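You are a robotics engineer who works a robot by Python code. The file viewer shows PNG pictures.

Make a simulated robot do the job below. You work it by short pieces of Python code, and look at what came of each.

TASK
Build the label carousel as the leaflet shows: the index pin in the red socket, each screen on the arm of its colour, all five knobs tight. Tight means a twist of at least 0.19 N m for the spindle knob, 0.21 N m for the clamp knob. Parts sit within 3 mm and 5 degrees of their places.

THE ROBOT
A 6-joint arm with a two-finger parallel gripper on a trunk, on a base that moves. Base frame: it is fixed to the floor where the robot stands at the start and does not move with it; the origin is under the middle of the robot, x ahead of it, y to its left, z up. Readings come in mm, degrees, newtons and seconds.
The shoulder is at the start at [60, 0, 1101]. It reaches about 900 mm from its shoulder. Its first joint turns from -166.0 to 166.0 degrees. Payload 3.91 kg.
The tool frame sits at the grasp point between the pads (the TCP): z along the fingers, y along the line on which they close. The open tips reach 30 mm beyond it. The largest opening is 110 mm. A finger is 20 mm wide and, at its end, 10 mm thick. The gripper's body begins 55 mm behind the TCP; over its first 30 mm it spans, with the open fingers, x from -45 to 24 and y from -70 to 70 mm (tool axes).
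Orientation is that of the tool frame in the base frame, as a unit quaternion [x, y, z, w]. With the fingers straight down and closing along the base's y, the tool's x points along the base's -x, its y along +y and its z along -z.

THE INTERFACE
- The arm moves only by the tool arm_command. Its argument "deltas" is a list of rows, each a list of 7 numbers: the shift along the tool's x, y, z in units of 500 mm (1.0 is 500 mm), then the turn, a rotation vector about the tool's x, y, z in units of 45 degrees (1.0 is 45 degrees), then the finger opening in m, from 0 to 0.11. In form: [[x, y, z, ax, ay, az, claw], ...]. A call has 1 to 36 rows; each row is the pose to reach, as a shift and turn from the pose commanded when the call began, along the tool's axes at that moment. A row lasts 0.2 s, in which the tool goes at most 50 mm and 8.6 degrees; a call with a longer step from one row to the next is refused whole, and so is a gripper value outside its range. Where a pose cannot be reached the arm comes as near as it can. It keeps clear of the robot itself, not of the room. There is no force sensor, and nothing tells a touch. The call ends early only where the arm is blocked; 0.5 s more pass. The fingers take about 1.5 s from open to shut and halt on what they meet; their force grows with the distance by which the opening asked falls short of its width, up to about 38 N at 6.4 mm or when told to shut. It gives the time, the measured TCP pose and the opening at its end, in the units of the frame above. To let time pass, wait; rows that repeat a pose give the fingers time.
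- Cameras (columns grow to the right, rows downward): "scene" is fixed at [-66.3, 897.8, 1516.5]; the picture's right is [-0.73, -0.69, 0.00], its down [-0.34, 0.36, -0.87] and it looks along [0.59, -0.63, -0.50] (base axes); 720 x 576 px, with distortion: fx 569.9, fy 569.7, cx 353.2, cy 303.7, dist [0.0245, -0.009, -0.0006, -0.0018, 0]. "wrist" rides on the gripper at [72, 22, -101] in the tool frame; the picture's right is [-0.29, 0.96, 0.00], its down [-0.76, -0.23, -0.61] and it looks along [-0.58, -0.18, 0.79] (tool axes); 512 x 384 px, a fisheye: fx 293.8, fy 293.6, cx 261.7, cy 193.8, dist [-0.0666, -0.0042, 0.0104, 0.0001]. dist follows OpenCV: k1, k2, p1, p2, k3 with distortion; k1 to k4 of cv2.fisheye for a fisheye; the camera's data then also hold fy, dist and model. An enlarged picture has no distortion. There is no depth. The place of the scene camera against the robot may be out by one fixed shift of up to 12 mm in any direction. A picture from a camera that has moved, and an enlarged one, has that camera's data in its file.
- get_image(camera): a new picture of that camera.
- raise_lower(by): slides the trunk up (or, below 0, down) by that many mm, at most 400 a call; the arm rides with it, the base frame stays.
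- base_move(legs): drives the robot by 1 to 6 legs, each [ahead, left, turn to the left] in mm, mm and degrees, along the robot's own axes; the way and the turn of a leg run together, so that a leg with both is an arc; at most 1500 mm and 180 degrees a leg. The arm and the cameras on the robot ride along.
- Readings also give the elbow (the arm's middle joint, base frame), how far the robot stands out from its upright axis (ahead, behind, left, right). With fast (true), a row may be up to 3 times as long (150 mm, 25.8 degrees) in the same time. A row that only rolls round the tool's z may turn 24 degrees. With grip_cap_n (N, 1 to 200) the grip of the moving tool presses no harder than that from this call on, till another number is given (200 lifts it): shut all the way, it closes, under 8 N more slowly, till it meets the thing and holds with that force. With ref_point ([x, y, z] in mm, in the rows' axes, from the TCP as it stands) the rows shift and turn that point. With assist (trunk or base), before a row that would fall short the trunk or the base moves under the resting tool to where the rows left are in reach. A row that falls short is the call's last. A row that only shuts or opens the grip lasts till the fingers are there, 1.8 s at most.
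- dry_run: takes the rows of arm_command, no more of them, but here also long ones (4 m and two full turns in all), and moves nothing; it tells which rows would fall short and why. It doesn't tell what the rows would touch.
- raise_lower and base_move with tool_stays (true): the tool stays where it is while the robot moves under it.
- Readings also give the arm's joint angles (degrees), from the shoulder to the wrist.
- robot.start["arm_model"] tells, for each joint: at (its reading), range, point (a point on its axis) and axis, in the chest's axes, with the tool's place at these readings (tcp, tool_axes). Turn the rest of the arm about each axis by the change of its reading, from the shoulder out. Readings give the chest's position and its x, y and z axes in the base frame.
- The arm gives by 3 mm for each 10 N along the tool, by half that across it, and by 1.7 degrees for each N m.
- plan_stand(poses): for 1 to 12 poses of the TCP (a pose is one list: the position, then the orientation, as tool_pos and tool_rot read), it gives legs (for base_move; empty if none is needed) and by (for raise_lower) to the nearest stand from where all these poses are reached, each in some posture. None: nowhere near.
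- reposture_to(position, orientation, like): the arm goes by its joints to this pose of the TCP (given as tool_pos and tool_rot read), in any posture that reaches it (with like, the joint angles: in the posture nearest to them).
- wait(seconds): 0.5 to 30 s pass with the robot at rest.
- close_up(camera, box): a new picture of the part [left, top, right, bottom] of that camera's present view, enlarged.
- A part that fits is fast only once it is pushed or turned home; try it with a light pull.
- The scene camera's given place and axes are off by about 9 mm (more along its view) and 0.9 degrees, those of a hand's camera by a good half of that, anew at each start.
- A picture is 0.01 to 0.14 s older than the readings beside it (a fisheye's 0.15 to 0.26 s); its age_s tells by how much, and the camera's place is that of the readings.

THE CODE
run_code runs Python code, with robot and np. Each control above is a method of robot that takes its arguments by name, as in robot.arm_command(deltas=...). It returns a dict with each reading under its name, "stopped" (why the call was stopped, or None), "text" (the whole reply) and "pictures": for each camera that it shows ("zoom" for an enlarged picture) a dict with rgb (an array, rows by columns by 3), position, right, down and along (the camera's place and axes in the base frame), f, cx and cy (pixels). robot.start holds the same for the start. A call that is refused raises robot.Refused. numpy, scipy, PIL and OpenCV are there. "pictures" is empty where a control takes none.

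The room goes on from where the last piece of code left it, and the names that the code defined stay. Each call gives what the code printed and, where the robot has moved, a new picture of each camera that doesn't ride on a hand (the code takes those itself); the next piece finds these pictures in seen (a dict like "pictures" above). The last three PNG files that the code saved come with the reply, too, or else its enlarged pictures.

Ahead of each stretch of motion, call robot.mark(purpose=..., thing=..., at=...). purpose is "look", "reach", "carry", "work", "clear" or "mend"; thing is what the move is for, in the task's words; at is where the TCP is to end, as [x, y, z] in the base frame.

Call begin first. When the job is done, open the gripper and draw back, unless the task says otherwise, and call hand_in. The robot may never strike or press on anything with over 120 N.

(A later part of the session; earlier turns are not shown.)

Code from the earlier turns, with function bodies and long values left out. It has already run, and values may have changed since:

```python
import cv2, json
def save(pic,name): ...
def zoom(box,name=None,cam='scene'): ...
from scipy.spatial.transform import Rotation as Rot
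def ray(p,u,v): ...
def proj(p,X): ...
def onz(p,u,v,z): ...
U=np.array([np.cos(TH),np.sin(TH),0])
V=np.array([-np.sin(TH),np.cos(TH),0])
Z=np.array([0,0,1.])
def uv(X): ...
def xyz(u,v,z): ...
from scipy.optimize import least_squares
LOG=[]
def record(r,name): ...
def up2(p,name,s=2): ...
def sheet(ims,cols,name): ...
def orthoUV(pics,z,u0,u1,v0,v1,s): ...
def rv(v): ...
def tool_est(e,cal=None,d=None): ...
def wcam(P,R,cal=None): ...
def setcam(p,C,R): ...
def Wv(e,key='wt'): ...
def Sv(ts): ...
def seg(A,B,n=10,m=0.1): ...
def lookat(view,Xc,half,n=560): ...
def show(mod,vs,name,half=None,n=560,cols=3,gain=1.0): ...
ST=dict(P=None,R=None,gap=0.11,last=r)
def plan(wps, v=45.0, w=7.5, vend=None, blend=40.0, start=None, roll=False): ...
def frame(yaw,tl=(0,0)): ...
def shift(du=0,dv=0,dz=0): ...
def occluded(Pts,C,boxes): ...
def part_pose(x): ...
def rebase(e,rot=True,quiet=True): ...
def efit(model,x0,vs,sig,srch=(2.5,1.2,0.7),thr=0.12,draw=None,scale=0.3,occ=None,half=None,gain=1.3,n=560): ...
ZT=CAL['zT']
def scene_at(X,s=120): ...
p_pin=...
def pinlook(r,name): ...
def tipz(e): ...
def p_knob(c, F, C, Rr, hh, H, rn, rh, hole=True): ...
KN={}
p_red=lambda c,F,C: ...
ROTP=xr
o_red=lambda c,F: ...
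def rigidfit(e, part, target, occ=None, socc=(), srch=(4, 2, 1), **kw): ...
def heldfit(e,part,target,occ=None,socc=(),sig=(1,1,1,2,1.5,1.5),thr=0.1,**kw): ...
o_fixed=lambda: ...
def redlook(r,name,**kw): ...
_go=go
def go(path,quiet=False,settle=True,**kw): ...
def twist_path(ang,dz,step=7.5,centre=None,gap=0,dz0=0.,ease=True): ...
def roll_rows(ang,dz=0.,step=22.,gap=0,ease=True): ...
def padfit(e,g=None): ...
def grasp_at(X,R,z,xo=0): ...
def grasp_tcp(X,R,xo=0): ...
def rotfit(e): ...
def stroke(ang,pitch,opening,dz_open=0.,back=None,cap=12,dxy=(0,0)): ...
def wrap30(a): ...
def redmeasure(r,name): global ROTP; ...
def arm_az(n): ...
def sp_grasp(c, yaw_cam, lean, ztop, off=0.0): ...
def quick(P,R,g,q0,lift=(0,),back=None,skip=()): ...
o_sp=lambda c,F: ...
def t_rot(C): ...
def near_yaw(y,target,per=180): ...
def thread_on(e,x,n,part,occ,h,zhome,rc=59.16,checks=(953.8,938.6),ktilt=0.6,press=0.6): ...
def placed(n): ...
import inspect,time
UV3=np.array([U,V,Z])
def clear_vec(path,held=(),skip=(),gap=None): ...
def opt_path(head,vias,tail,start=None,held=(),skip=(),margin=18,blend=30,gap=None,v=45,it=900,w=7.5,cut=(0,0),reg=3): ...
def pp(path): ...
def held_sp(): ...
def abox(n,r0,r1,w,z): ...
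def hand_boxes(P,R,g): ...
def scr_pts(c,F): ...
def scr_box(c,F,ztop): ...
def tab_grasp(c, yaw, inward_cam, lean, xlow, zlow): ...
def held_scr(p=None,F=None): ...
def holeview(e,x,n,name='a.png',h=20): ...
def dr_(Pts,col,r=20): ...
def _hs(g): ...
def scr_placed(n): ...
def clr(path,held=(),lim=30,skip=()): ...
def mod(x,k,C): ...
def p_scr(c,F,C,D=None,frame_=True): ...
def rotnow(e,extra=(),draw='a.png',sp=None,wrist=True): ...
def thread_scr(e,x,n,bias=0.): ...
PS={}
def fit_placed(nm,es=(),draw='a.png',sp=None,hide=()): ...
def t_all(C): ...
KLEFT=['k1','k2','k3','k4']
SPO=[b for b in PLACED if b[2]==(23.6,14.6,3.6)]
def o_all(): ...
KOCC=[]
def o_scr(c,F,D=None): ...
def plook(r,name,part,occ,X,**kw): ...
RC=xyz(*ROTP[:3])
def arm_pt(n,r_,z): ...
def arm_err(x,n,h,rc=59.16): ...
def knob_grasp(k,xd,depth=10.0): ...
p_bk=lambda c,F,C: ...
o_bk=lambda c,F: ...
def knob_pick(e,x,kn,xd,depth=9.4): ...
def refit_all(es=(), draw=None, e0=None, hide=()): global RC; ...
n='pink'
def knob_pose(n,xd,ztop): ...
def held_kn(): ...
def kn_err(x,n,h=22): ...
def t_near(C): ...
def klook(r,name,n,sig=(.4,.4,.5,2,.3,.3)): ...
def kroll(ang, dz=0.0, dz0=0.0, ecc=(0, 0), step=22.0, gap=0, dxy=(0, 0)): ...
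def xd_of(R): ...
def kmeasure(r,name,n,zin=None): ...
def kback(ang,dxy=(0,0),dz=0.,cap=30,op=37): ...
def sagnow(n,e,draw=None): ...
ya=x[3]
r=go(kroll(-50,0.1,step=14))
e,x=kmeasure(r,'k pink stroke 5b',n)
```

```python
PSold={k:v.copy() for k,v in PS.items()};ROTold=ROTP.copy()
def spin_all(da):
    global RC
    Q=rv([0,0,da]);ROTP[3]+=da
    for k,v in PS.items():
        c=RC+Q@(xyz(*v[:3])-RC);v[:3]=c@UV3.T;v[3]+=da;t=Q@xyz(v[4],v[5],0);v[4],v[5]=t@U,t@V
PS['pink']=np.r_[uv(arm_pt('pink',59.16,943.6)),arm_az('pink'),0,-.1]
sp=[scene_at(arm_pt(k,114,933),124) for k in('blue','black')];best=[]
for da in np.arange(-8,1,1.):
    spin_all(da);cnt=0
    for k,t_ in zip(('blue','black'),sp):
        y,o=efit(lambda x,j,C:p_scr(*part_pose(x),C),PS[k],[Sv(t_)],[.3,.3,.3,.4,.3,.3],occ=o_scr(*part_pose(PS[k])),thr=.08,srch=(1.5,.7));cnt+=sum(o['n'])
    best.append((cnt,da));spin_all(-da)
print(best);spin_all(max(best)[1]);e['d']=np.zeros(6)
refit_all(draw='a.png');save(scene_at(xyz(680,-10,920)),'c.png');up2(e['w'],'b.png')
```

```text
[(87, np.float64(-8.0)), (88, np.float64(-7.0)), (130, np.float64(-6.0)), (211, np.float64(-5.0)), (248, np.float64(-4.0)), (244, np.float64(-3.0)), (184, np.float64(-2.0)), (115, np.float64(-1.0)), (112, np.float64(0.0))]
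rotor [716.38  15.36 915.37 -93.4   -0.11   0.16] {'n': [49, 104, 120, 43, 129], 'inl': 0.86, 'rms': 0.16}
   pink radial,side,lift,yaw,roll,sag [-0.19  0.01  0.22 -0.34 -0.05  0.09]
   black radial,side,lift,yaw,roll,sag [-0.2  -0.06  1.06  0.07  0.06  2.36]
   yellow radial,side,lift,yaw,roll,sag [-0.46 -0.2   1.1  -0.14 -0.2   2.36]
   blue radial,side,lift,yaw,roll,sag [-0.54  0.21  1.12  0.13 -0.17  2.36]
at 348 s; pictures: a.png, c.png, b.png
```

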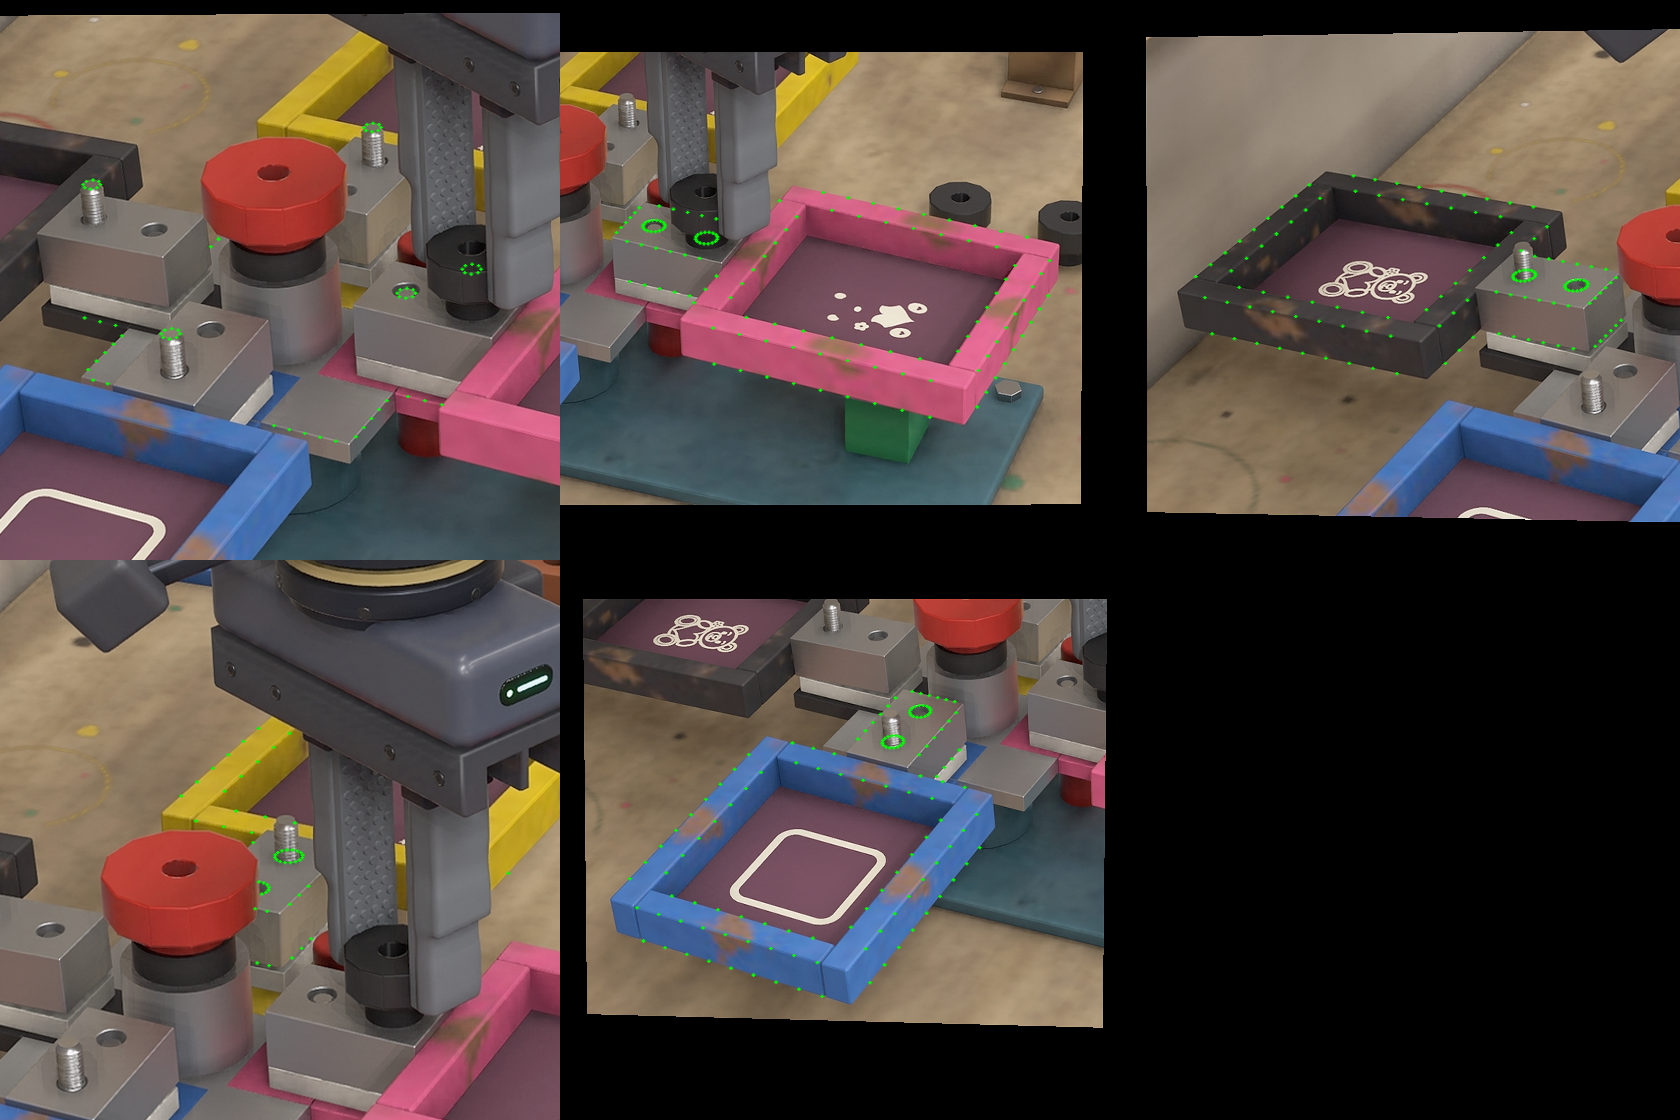

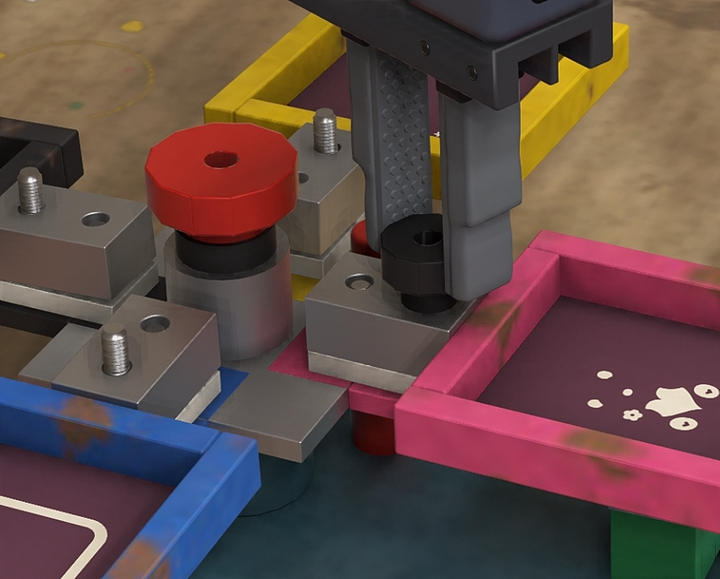

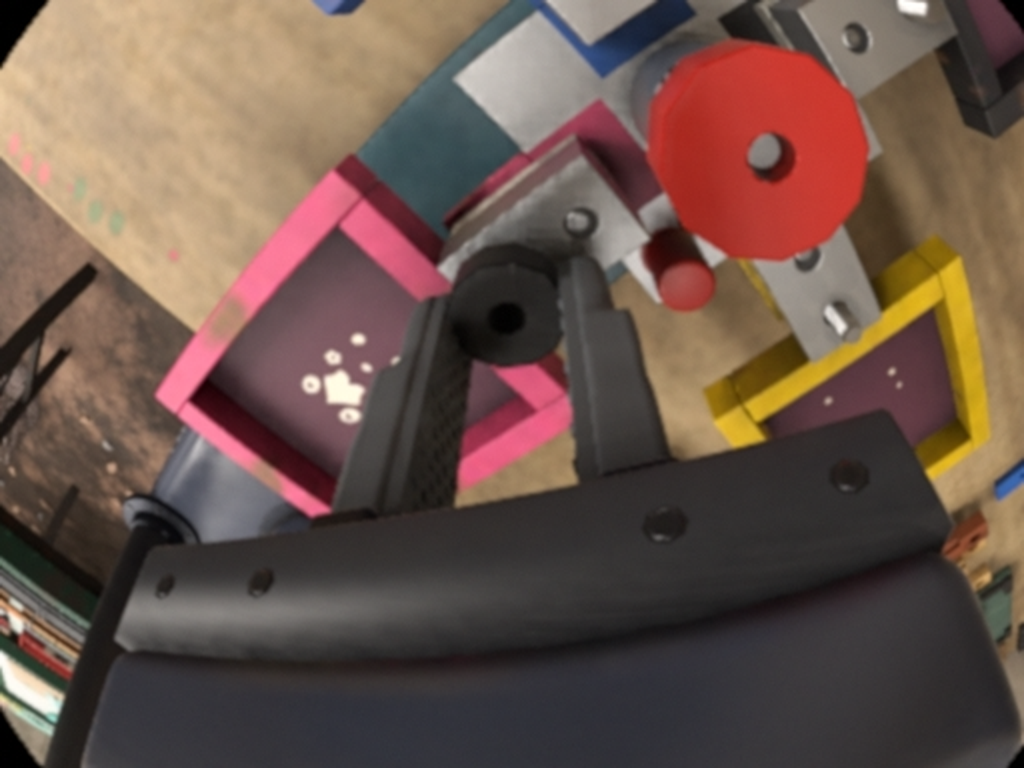

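```python
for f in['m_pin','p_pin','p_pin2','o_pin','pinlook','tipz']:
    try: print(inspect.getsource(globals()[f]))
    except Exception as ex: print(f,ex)
P,R=tool_est(e);kc=arm_pt(n,71.16,965.6)
xr_,o=rigidfit(e,None,t_near,socc=o_all()+o_bk(kc,frame(0)),srch=(4,2,1,.7),thr=.08);print(xr_.round(2),o)
P,R=tool_est(e);best=[]
for y0 in(-60,-52,-45,-37):
    y,o=efit(lambda x,k,C:p_bk(*part_pose(x),C),[*uv(kc),y0,0,0],[Wv(e),Sv(scene_at(kc))],[.7,.7,.5,5,.3,.3],occ=hand_boxes(P,R,28.5)+o_bk(kc,frame(y0)),thr=.08,srch=(2,1,.7),draw='a.png');best.append((sum(o['n']),y));print(y.round(2),o)
y=max(best,key=lambda a:a[0])[1];print('in tool',(R.T@(xyz(*y[:3])-P)).round(2),'vs hand',wrap30(y[3]-(xd_of(R)-105)),'est-cmd',uv(P-ST['P']),np.degrees(Rot.from_matrix(R@ST['R'].T).as_rotvec()).round(2))
p=lookat(Wv(e),xyz(678,-19,930),25,700);p2=lookat(Wv(LOG[-2]),xyz(678,-19,930),25,700);sheet([p['rgb'],p2['rgb']],2,'b.png')
```

```text
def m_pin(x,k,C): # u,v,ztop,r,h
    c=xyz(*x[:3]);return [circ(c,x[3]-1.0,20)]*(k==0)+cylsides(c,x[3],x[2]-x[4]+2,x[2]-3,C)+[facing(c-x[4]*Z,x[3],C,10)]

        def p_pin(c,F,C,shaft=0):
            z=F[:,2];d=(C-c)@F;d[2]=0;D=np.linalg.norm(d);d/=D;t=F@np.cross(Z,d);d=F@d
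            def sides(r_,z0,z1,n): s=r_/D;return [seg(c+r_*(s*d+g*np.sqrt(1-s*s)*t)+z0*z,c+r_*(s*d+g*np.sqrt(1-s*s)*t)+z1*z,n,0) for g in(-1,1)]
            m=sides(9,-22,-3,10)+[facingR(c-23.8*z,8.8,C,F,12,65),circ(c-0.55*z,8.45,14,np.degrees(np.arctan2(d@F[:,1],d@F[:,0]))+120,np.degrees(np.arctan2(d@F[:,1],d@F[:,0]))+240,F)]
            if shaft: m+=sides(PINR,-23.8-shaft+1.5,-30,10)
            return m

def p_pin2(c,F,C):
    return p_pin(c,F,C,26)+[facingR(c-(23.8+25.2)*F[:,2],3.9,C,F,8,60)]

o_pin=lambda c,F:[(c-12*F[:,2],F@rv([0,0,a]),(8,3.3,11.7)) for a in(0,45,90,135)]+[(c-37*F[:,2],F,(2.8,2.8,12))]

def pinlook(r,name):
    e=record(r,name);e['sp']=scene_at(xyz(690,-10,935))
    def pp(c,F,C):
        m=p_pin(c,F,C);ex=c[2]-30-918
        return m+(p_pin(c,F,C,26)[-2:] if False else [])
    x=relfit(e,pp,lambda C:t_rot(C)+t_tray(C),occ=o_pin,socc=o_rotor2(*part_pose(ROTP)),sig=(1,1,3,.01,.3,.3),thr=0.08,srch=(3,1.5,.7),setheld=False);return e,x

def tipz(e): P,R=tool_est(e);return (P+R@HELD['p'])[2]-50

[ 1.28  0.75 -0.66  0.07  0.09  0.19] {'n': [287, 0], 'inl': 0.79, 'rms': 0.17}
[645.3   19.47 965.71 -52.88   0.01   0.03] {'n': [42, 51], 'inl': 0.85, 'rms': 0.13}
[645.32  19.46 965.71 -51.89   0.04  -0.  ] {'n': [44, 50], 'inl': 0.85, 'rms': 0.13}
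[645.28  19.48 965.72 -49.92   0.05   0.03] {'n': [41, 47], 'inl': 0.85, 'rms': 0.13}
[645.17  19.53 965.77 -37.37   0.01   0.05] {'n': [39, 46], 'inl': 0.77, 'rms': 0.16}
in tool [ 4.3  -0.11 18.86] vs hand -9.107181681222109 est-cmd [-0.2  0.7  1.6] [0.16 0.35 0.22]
at 348 s; pictures: a.png, b.png
```

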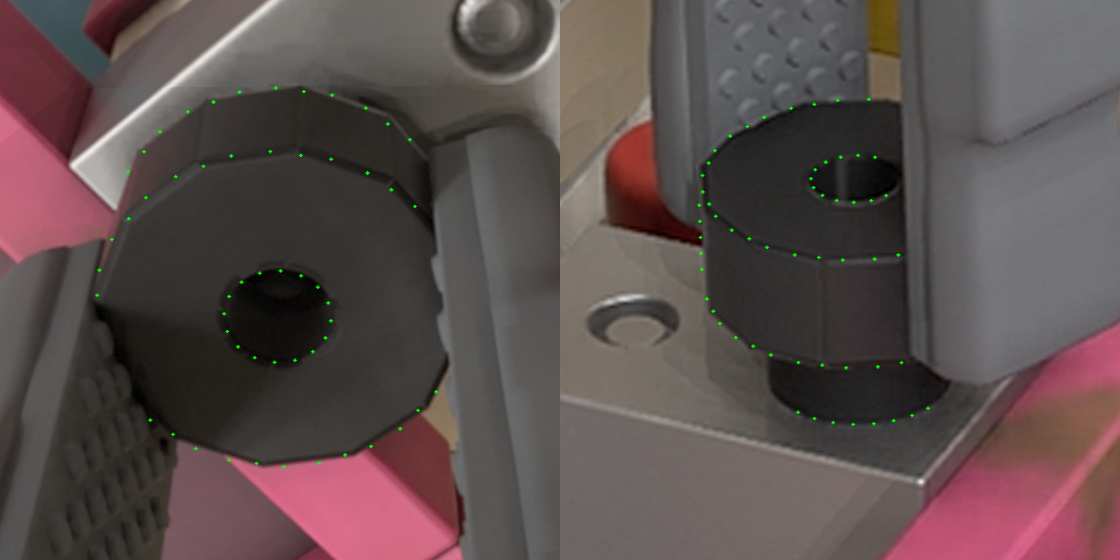

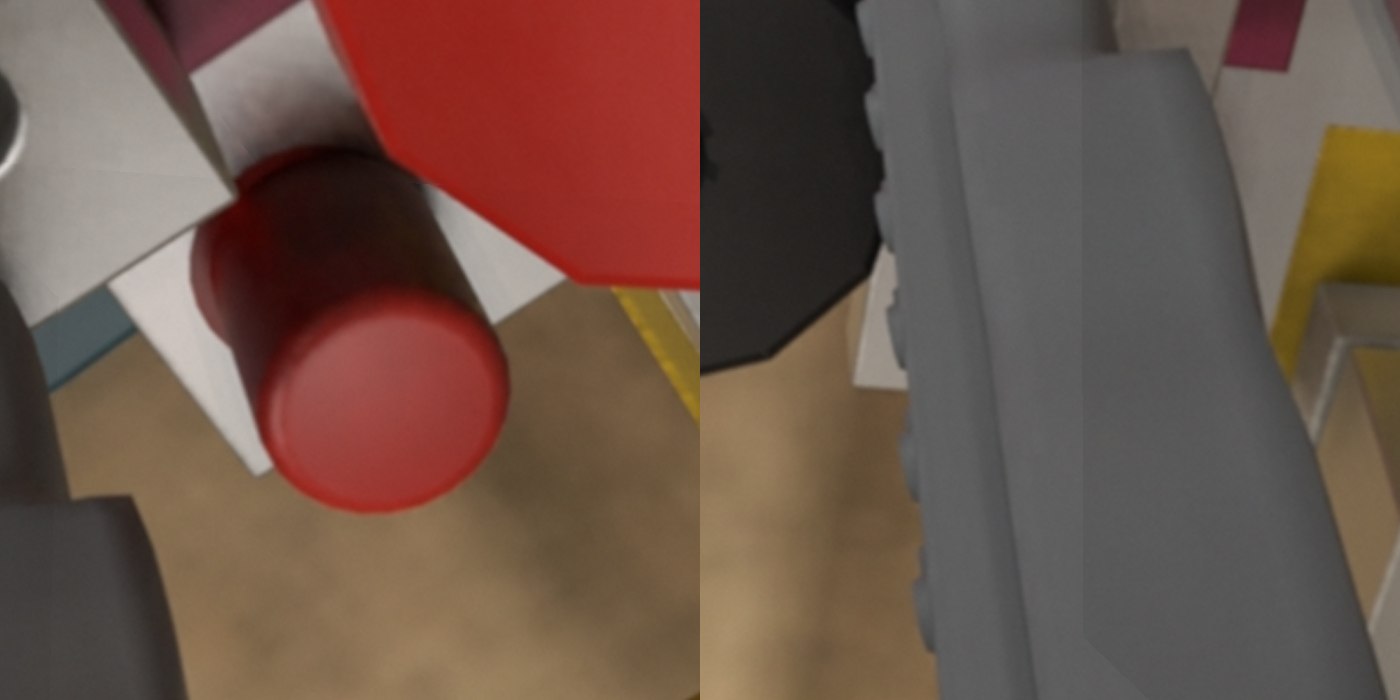

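```python
yp,o=efit(lambda x,k,C:p_pin(*part_pose(x),C),[680.2,-20.7,939.5,0,0,0],[Wv(e)],[1,1,1,.01,2,2],thr=.05,srch=(3,1.5,.7),occ=o_red(xyz(716.4,15.5,978),frame(0))+o_scr(*part_pose(PS['pink'])),draw='c.png');print('pin',yp.round(2),o)
def wrist_rot(a,b,zplane=ZT):
    # turn of the hand between two records, from the still bench as the hand camera sees it
    Ca,Ra=wcam(*tool_est(a));va=Wv(a);P,R=tool_est(a)
    res=[]
    for ta,tb in zip(va,b['wt']):
        A=cv2.cvtColor(ta['rgb'],cv2.COLOR_RGB2GRAY);B=cv2.cvtColor(tb['rgb'],cv2.COLOR_RGB2GRAY)
        nm=lambda I:np.clip(128+400*(np.log(cv2.GaussianBlur(I.astype(np.float32),(0,0),1.5)+8)-np.log(cv2.GaussianBlur(I.astype(np.float32),(0,0),14)+8)),0,255).astype(np.uint8)
        A,B=nm(A),nm(B);q=cv2.goodFeaturesToTrack(A,60,0.02,18,blockSize=9)
        if q is None: continue
        q2,ok,er=cv2.calcOpticalFlowPyrLK(A,B,q,None,winSize=(31,31),maxLevel=3);q3,ok2,_=cv2.calcOpticalFlowPyrLK(B,A,q2,None,winSize=(31,31),maxLevel=3)
        m=(ok[:,0]>0)&(ok2[:,0]>0)&(np.linalg.norm(q3-q,axis=2)[:,0]<.3)
        for qa,qb in zip(q[m,0],q2[m,0]):
            d=ray(ta,*qa)
            if d[2]>-.25*np.linalg.norm(d): continue
            X=onz(ta,*qa,zplane);w_=X@UV3.T
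            if not(480<w_[0]<975 and -420<w_[1]<420) or (500<w_[0]<815 and -45<w_[1]<75): continue
            res.append((X,setcam(tb,Ca,Ra),qb))
    X=np.array([a_[0] for a_ in res]);ob=hand_boxes(P,R,30)+hand_boxes(P,R,40)+o_all();ob=[(c,F,np.array(h)+5) for c,F,h in ob]+[(xyz(716,15,910),UV3.T,(90,90,20))]
    keep=~occluded(X,Ca,ob);res=[a_ for a_,k in zip(res,keep) if k]
    def f(x):
        Q=rv(x[3:]);return np.concatenate([(proj(t,((X-P-x[:3])@Q+P)[None])[0]-qb)/t['f']*1000 for X,t,qb in res]+[x[:3]/1.,x[3:5]/.2])
    sol=least_squares(f,np.zeros(6),loss='cauchy',f_scale=.5);rr=f(sol.x)[:-5]
    print('   hand moved',uv(sol.x[:3]),'turn',sol.x[3:].round(3),'n',len(res),'med res',np.median(np.abs(rr)).round(2));return sol.x
eA=e;rebase(e,rot=False);d=(arm_pt(n,71.16,958)-ST['P'])@UV3.T;xd0=xd_of(ST['R']);xt=y[3]+105+30;xt=xd0+30+wrap30(xt-xd0-30);print(d[:2].round(2),xd0,xt)
robot.mark(purpose='work',thing='black clamp knob',at=(ST['P']+xyz(d[0],d[1],0)).tolist())
_go([(ST['P'],ST['R'],38)],quiet=True)
_go(plan([(shift(d[0],d[1],-1),rv([0,0,xt-xd0])@ST['R'],38,3)]),quiet=True);r=_go([(ST['P'],ST['R'],0)],quiet=True,grip_cap_n=200)
e0=record(r,'k pink regrip 2');r=go(kroll(-9,0,step=4.5));e=record(r,'k pink twist')
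xx=wrist_rot(e0,e);print('hand lag %.2f deg'%(xx[5]+9))
```

```text
pin [678.68 -19.81 939.36  -0.     3.72  -0.91] {'n': [39], 'inl': 0.85, 'rms': 0.11}
[1.91 4.06] 61.999846481465354 83.11138773718275
t 351.8 uvz [644.8  18.6 982.7] gap 28.4 q [-20.3, 14.8, 0.0, 97.0, -0.1, 68.7, 127.3] stop None
  read-cmd [-0.7 -1.  -0.9] [-0.18  0.38  0.49]
numpy/_core/fromnumeric.py:3860: RuntimeWarning: Mean of empty slice.
  return _methods._mean(a, axis=axis, dtype=dtype,
numpy/_core/_methods.py:144: RuntimeWarning: invalid value encountered in scalar divide
  ret = ret.dtype.type(ret / rcount)
   hand moved [0. 0. 0.] turn [0. 0. 0.] n 0 med res nan
hand lag 9.00 deg
at 352 s; pictures: scene, c.png
```

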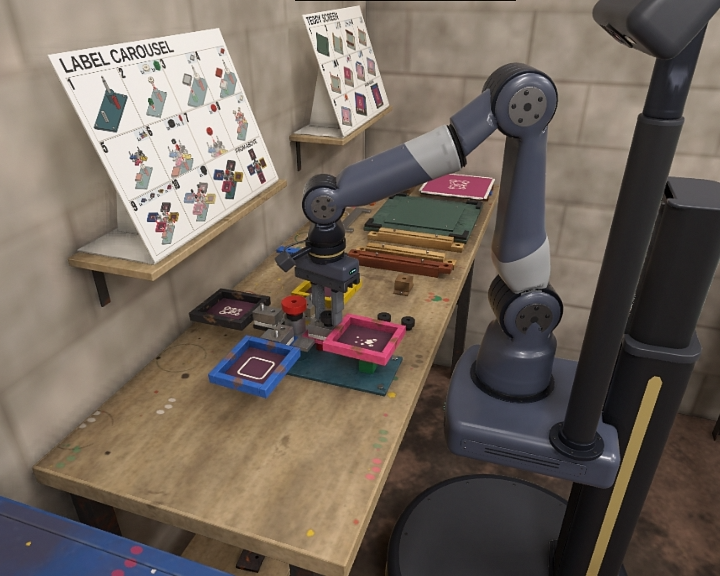

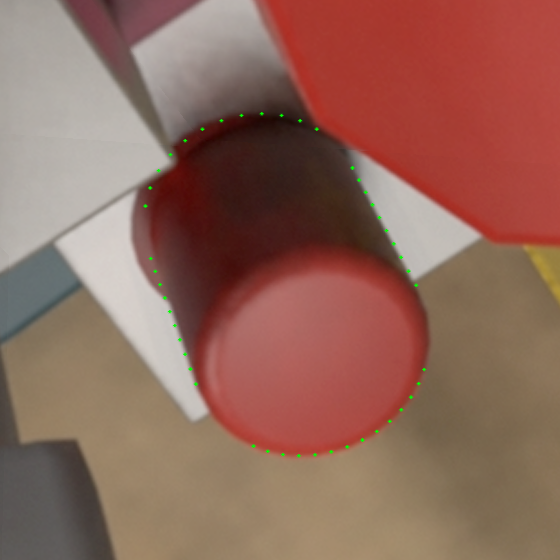

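```python
def bench_patches(a,b,s=3.):
    # where the still bench is seen from both records: shift of b's ortho picture against a's
    Pa,Ra=tool_est(a);Ca=wcam(Pa,Ra)[0];Pb,Rb=tool_est(b);Cb=wcam(Pb,Rb)[0];c=((Ca+Cb)/2)@UV3.T
    u0,u1,v0,v1=max(470,c[0]-260),min(975,c[0]+260),c[1]-260,min(415,c[1]+260)
    A,B=[cv2.cvtColor(orthoUV(Wv(k),ZT,u0,u1,v0,v1,s),cv2.COLOR_RGB2GRAY).astype(np.float32) for k in(a,b)]
    ob=[(c_,F,np.array(h)+6) for c_,F,h in hand_boxes(Pa,Ra,a['gap'])+hand_boxes(Pb,Rb,b['gap'])+o_all()]+[(xyz(716,15,905),UV3.T,(90,90,30)),(xyz(655,15,852),UV3.T,(165,62,8)),(xyz(567,15,890),UV3.T,(45,35,35))]+[(xyz(KN[k][0],KN[k][1],860),UV3.T,(22,22,14)) for k in KLEFT]
    bp=lambda I:np.log(cv2.GaussianBlur(I,(0,0),1.5)+8)-np.log(cv2.GaussianBlur(I,(0,0),10)+8);Af,Bf=bp(A),bp(B);out=[];h=36;m=12
    for i in range(h+m,A.shape[0]-h-m,40):
        for j in range(h+m,A.shape[1]-h-m,40):
            if min(A[i-h-m:i+h+m,j-h-m:j+h+m].min(),B[i-h-m:i+h+m,j-h-m:j+h+m].min())<8: continue
            X=xyz(u1-(i+.5)/s,v1-(j+.5)/s,ZT);K=np.array([X+xyz(p_,q_,0) for p_ in(-12,0,12) for q_ in(-12,0,12)])
            if occluded(K,Ca,ob).any() or occluded(K,Cb,ob).any(): continue
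            cc=cv2.matchTemplate(Bf[i-h-m:i+h+m,j-h-m:j+h+m],Af[i-h:i+h,j-h:j+h],cv2.TM_CCOEFF_NORMED);k=np.unravel_index(cc.argmax(),cc.shape)
            if cc[k]<.7 or min(k)==0 or max(k)==2*m: continue
            sub=lambda l,c0,r_:0.5*(l-r_)/(l-2*c0+r_)
            di=k[0]-m+sub(cc[k[0]-1,k[1]],cc[k],cc[k[0]+1,k[1]]);dj=k[1]-m+sub(cc[k[0],k[1]-1],cc[k],cc[k[0],k[1]+1]);out.append((X,X+xyz(-di/s,-dj/s,0)))
    return out
def wrist_rot(a,b):
    # corrects b's pose against a's; returns the true turn about the upright from a to b
    for it in range(2):
        pr=bench_patches(a,b);Xa=np.array([p[0] for p in pr]);Xb=np.array([p[1] for p in pr]);P,R=tool_est(b);C=wcam(P,R)[0]
        def f(x):
            Q=rv(x[3:]);Cn=P+x[:3]+Q@(C-P);d=(Xb-C)@Q.T;Y=Cn+d*((ZT-Cn[2])/d[:,2])[:,None];w=150/np.linalg.norm(Xa-C,axis=1)[:,None]
            return np.r_[((Y-Xa)[:,:2]*w).ravel()/.1,x[:3]/1.5,x[3:5]/.3]
        sol=least_squares(f,np.zeros(6),loss='cauchy');b['d']=b.get('d',np.zeros(6))+sol.x
    Pa,Ra=tool_est(a);Pb,Rb=tool_est(b);t=np.degrees(Rot.from_matrix(Rb@Ra.T).as_rotvec())
    print('   hand moved',(Pb-Pa)@UV3.T,'turn',t.round(3),'n',len(pr),'med res mm %.2f'%(np.median(np.abs(f(sol.x)[:-5]))*.1));return t[2]
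np.set_printoptions(precision=2,suppress=True)
def knobfit(e,n,y0=None,draw=None,zt=965.7):
    kc=arm_pt(n,71.16,zt);xr_,o=rigidfit(e,None,t_near,socc=o_all()+o_bk(kc,frame(0)),srch=(4,2,1,.7),thr=.08);P,R=tool_est(e);best=[]
    for ya in ([y0] if y0 is not None else xd_of(R)-105+np.array([-10,0,10])):
        y,o2=efit(lambda x,k,C:p_bk(*part_pose(x),C),[*uv(kc),ya,0,0],[Wv(e),Sv(e['sp'])] if 'sp' in e else [Wv(e)],[.7,.7,.5,8,.2,.2],occ=hand_boxes(P,R,28.5)+o_bk(kc,frame(ya)),thr=.08,srch=(2,1,.7,.7),draw=draw);best.append((sum(o2['n'])-100*o2['rms'],y))
    y=max(best,key=lambda a:a[0])[1];print('   knob',y.round(2),'in tool',(R.T@(xyz(*y[:3])-P)).round(2),'vs hand %.1f'%wrap30(y[3]-(xd_of(R)-105)),'vs rotor %.1f'%wrap30(y[3]-ROTP[3]),o);return y
y0_=knobfit(e0,n);e['sp']=scene_at(arm_pt(n,71.16,960));refit_all();y1_=knobfit(e,n,draw='a.png')
t=wrist_rot(e0,e);print('hand lag',t+9)
```

```text
knob [645.12  19.21 965.4  -19.84  -0.01  -0.04] in tool [-0.83 -0.2  17.66] vs hand 3.0 vs rotor 13.6 {'n': [270, 0], 'inl': 0.75, 'rms': 0.17}
rotor [716.5   15.36 915.37 -93.43  -0.26   0.16] {'n': [44, 105, 124, 42, 125], 'inl': 0.87, 'rms': 0.16}
   pink radial,side,lift,yaw,roll,sag [-0.22  0.04  0.25 -0.37 -0.16  0.09]
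   black radial,side,lift,yaw,roll,sag [-0.17 -0.06  1.01  0.12  0.18  2.4 ]
   yellow radial,side,lift,yaw,roll,sag [-0.46 -0.21  1.03 -0.16 -0.36  2.4 ]
   blue radial,side,lift,yaw,roll,sag [-0.53  0.17  1.21  0.1  -0.14  2.26]
   knob [645.44  19.61 965.74 -21.53   0.02   0.05] in tool [ 0.81 -0.17 17.28] vs hand 9.1 vs rotor 11.9 {'n': [281, 0], 'inl': 0.8, 'rms': 0.17}
   hand moved [-0.08 -0.51  0.01] turn [-0.17  0.26 -8.42] n 116 med res mm 0.01
hand lag 0.5778017831238209
at 352 s; pictures: a.png
```

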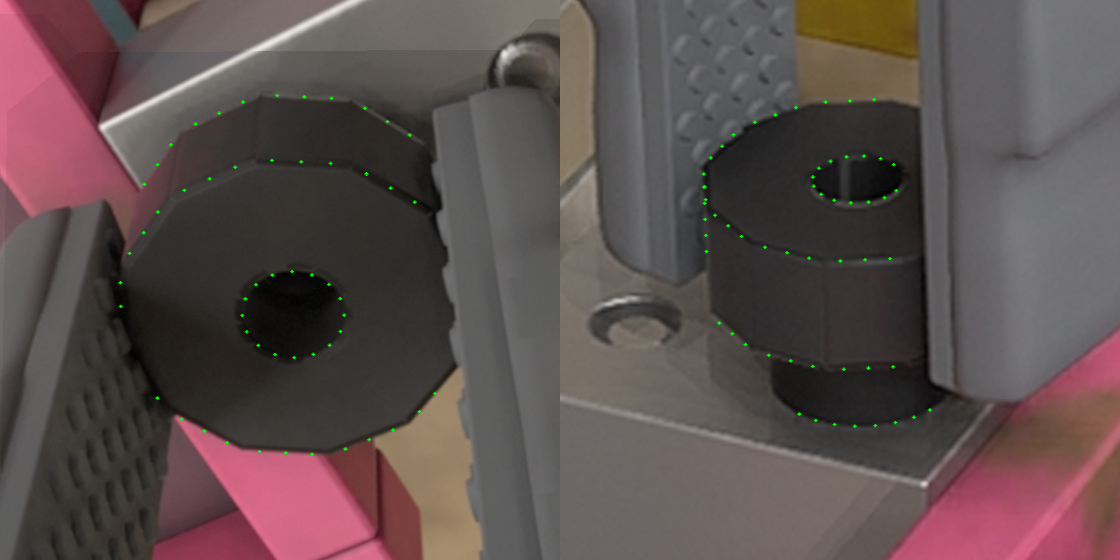

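```python
e1=e;robot.mark(purpose='clear',thing='black clamp knob',at=(ST['P']+25*Z).tolist())
r=go([(ST['P'],ST['R'],40)]*2,settle=False);e=record(r,'k pink released');e['d']=np.zeros(6);e['sp']=scene_at(arm_pt(n,71.16,960))
y2_=knobfit(e,n);t=wrist_rot(e1,e);print('spring-back %.2f deg -> %.2f Nm'%(-t,-t/1.7))
ob=o_red(xyz(716.4,15.5,978),frame(0))+sum([o_scr(*part_pose(v)) for v in PS.values()],[])
es=[eA,e0,e1,e]
yp,o=efit(lambda x,k,C:p_pin(*part_pose(x),C),[679,-19.5,939.5,0,0,0],[Wv(a) for a in es],[1,1,.3,.01,2,2],thr=.05,srch=(3,1.5,.7),occ={k:ob+hand_boxes(*tool_est(a),a['gap']) for k,a in enumerate(es)},draw='c.png');print('pin',yp.round(2),o)
```

```text
t 352.6 uvz [646.9  17.8 982.9] gap 40.4 q [-20.3, 14.8, 0.0, 96.8, -0.1, 68.4, 127.8] stop None
  read-cmd [ 1.4 -1.8 -0.7] [ 0.09 -0.01 -0.24]
   knob [645.37  19.44 965.74 -20.85   0.06  -0.01] in tool [-0.81 -2.65 17.91] vs hand 10.7 vs rotor 12.6 {'n': [285, 0], 'inl': 0.82, 'rms': 0.17}
   hand moved [2.62 0.33 0.59] turn [ 0.3  -0.32 -0.61] n 122 med res mm 0.01
spring-back 0.61 deg -> 0.36 Nm
pin [678.58 -19.59 939.55  -0.     4.16  -0.27] {'n': [35, 25, 34, 19], 'inl': 0.84, 'rms': 0.19}
at 353 s; pictures: scene, c.png
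```

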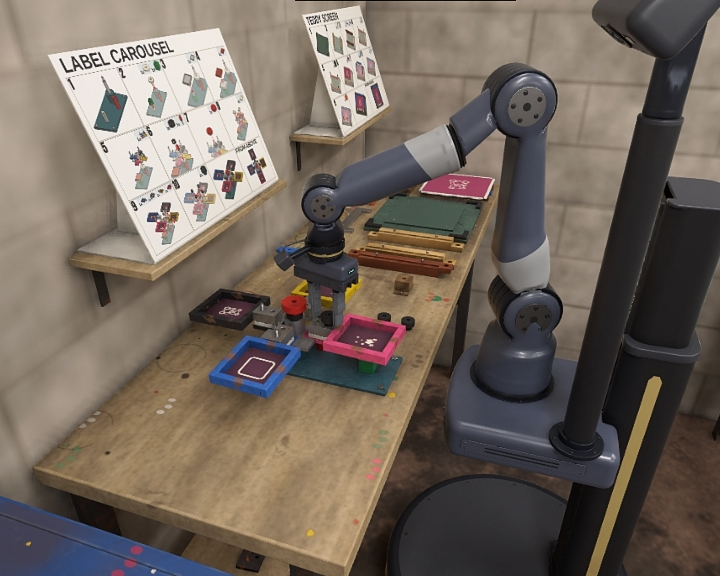

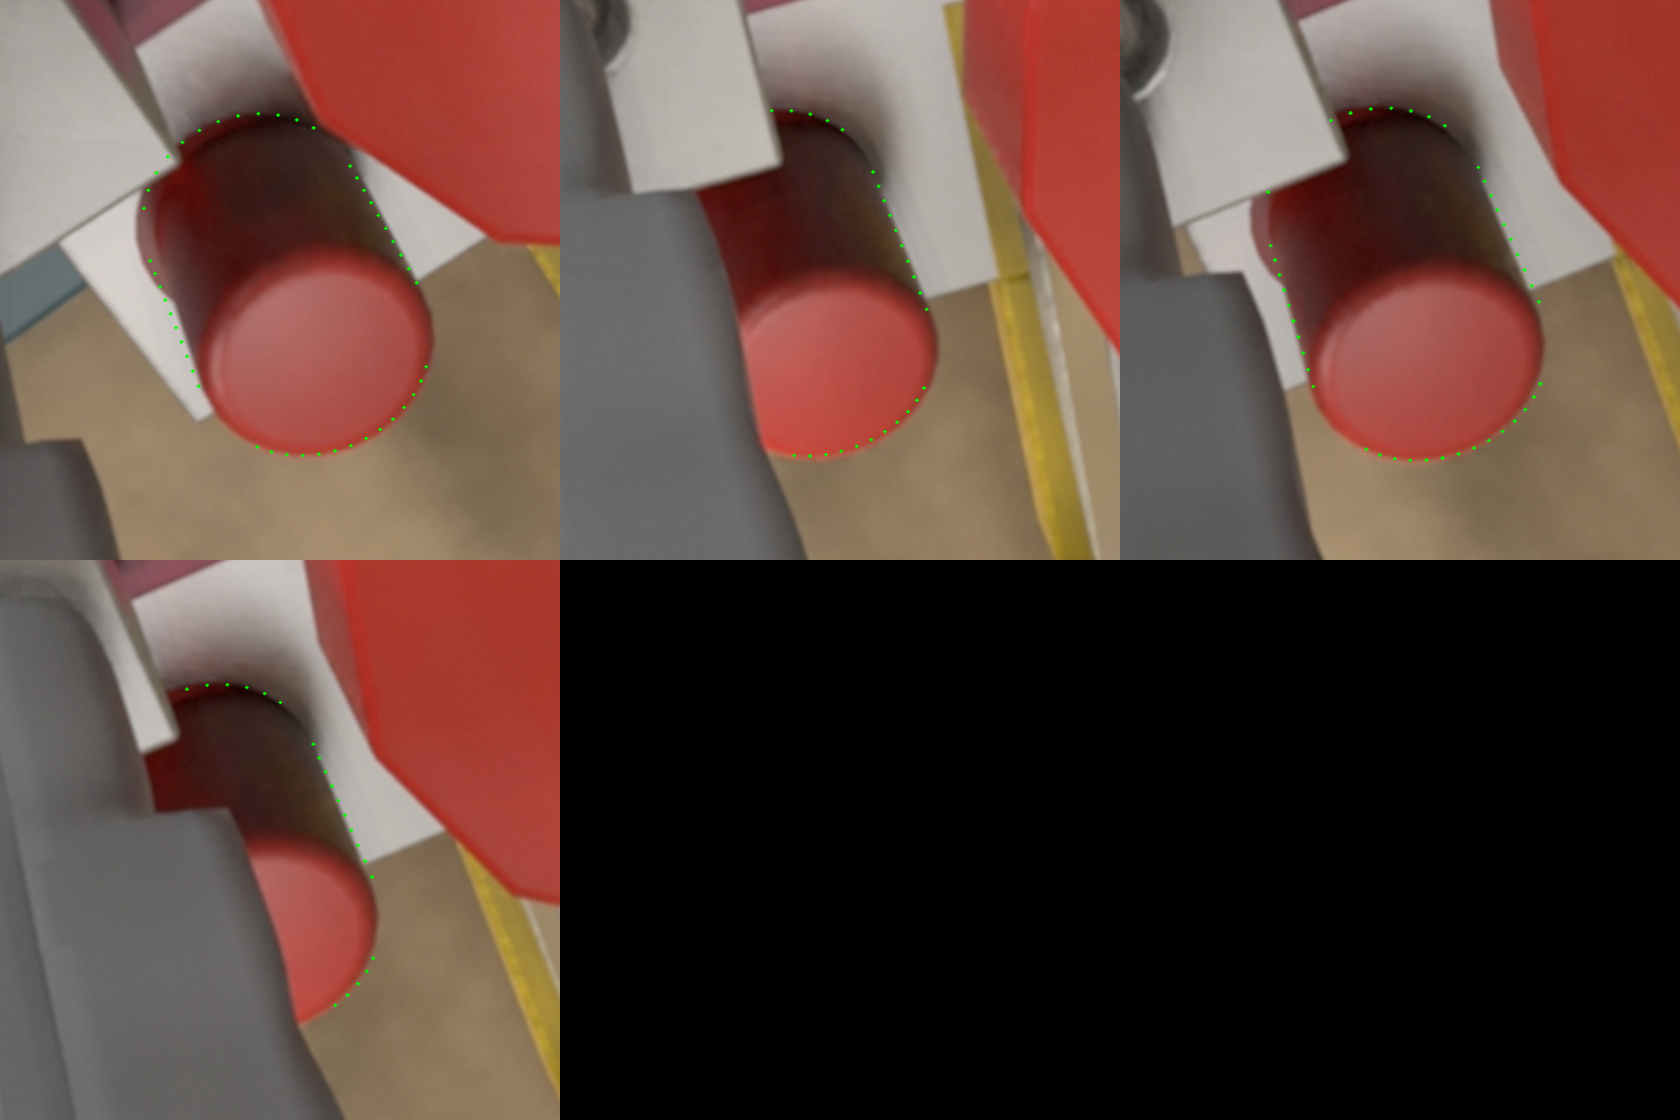

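```python
ePinkDone=e;KOCC+=o_bk(arm_pt('pink',71.16,965.7),frame(0));KDONE={'pink':y2_}
P,R=tool_est(e);C,Rc=wcam(P,R);zz=scene_at(C,120);ims=[]
def cube(C,Rc,h=12,back=12): return [seg(C+Rc@(np.array(a)*h-[0,0,back]),C+Rc@(np.array(b)*h-[0,0,back]),9,0) for a in[(i,j,k) for i in(-1,1) for j in(-1,1) for k in(-1,1)] for b in[(i,j,k) for i in(-1,1) for j in(-1,1) for k in(-1,1)] if a<b and np.abs(np.array(a)-b).sum()==2]
views=[(Sv(zz),C,Rc)]
for nm in('black over arm','yellow hover','k over pink','black hover'):
    a=[k for k in LOG if k['name']==nm][-1];Ca,Ra=wcam(*tool_est(a));views.append((Sv(a['sh']),Ca,Ra))
show(lambda k,C_:cube(*views[k][1:]),[v[0] for v in views],'a.png',half=45,gain=1.6,n=500)
# shelf edge: its two corners as seen by the scene camera now and from the start
z1=zoom([130,240,190,288]);z2=zoom([250,160,310,208]);S_=Sv([z1,z2])
m=lambda k,C_:[seg(xyz(830,a,z),xyz(830,b,z),14,0) for z in(1117,1128) for a,b in([(242,170)] if k==0 else [(-224,-120)])]
show(m,[[S_[0]],[S_[1]]],'b.png',n=700)
```

```text
at 353 s; pictures: a.png, b.png
```

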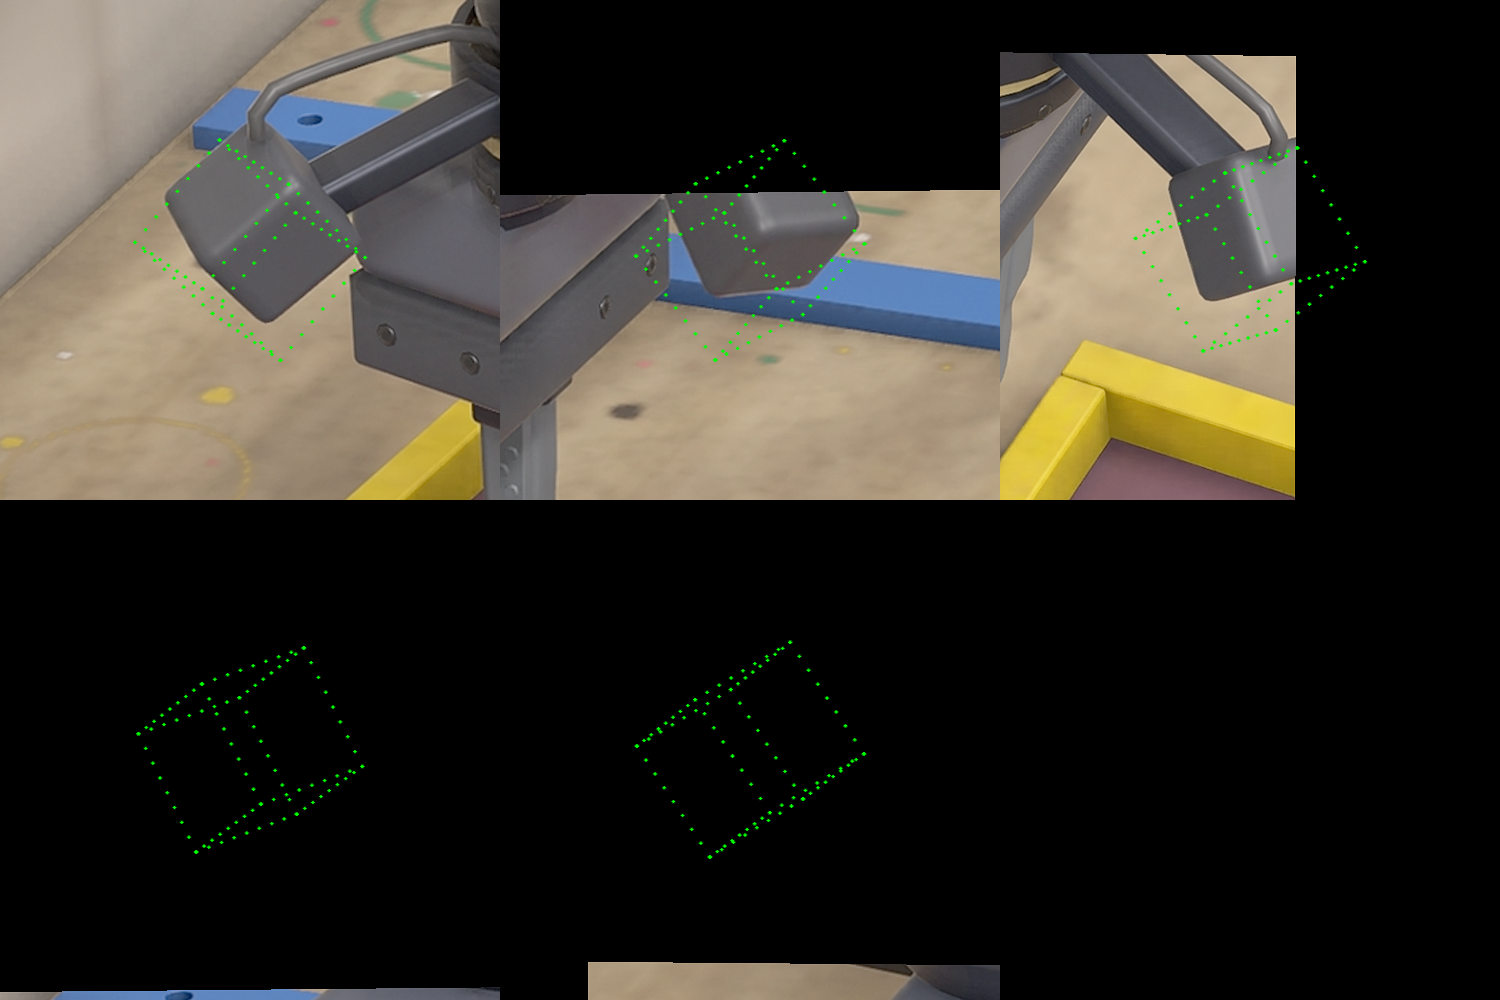

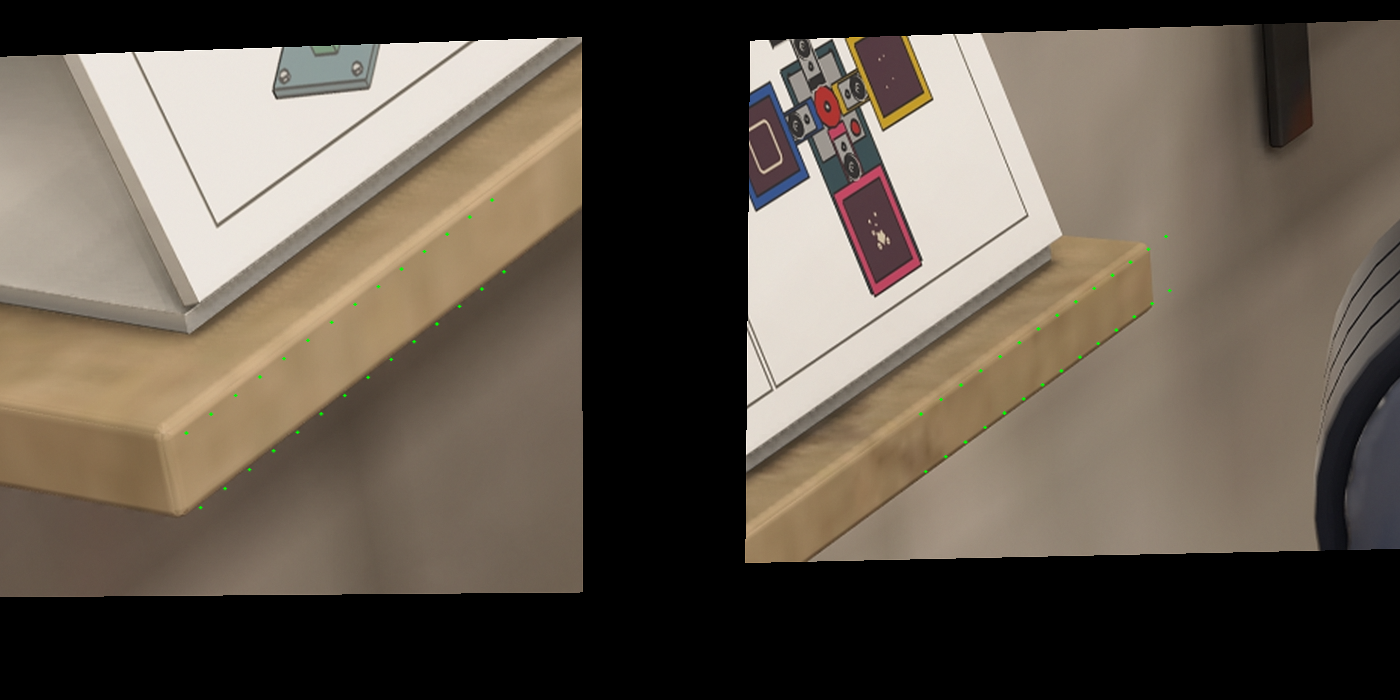

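```python
sheet([cv2.resize(LOG[i]['w']['rgb'],None,fx=1.5,fy=1.5) for i in(0,1,2)]+[zoom([55,225,175,321])['rgb']],2,'a.png')
```

```text
at 353 s; pictures: a.png
```

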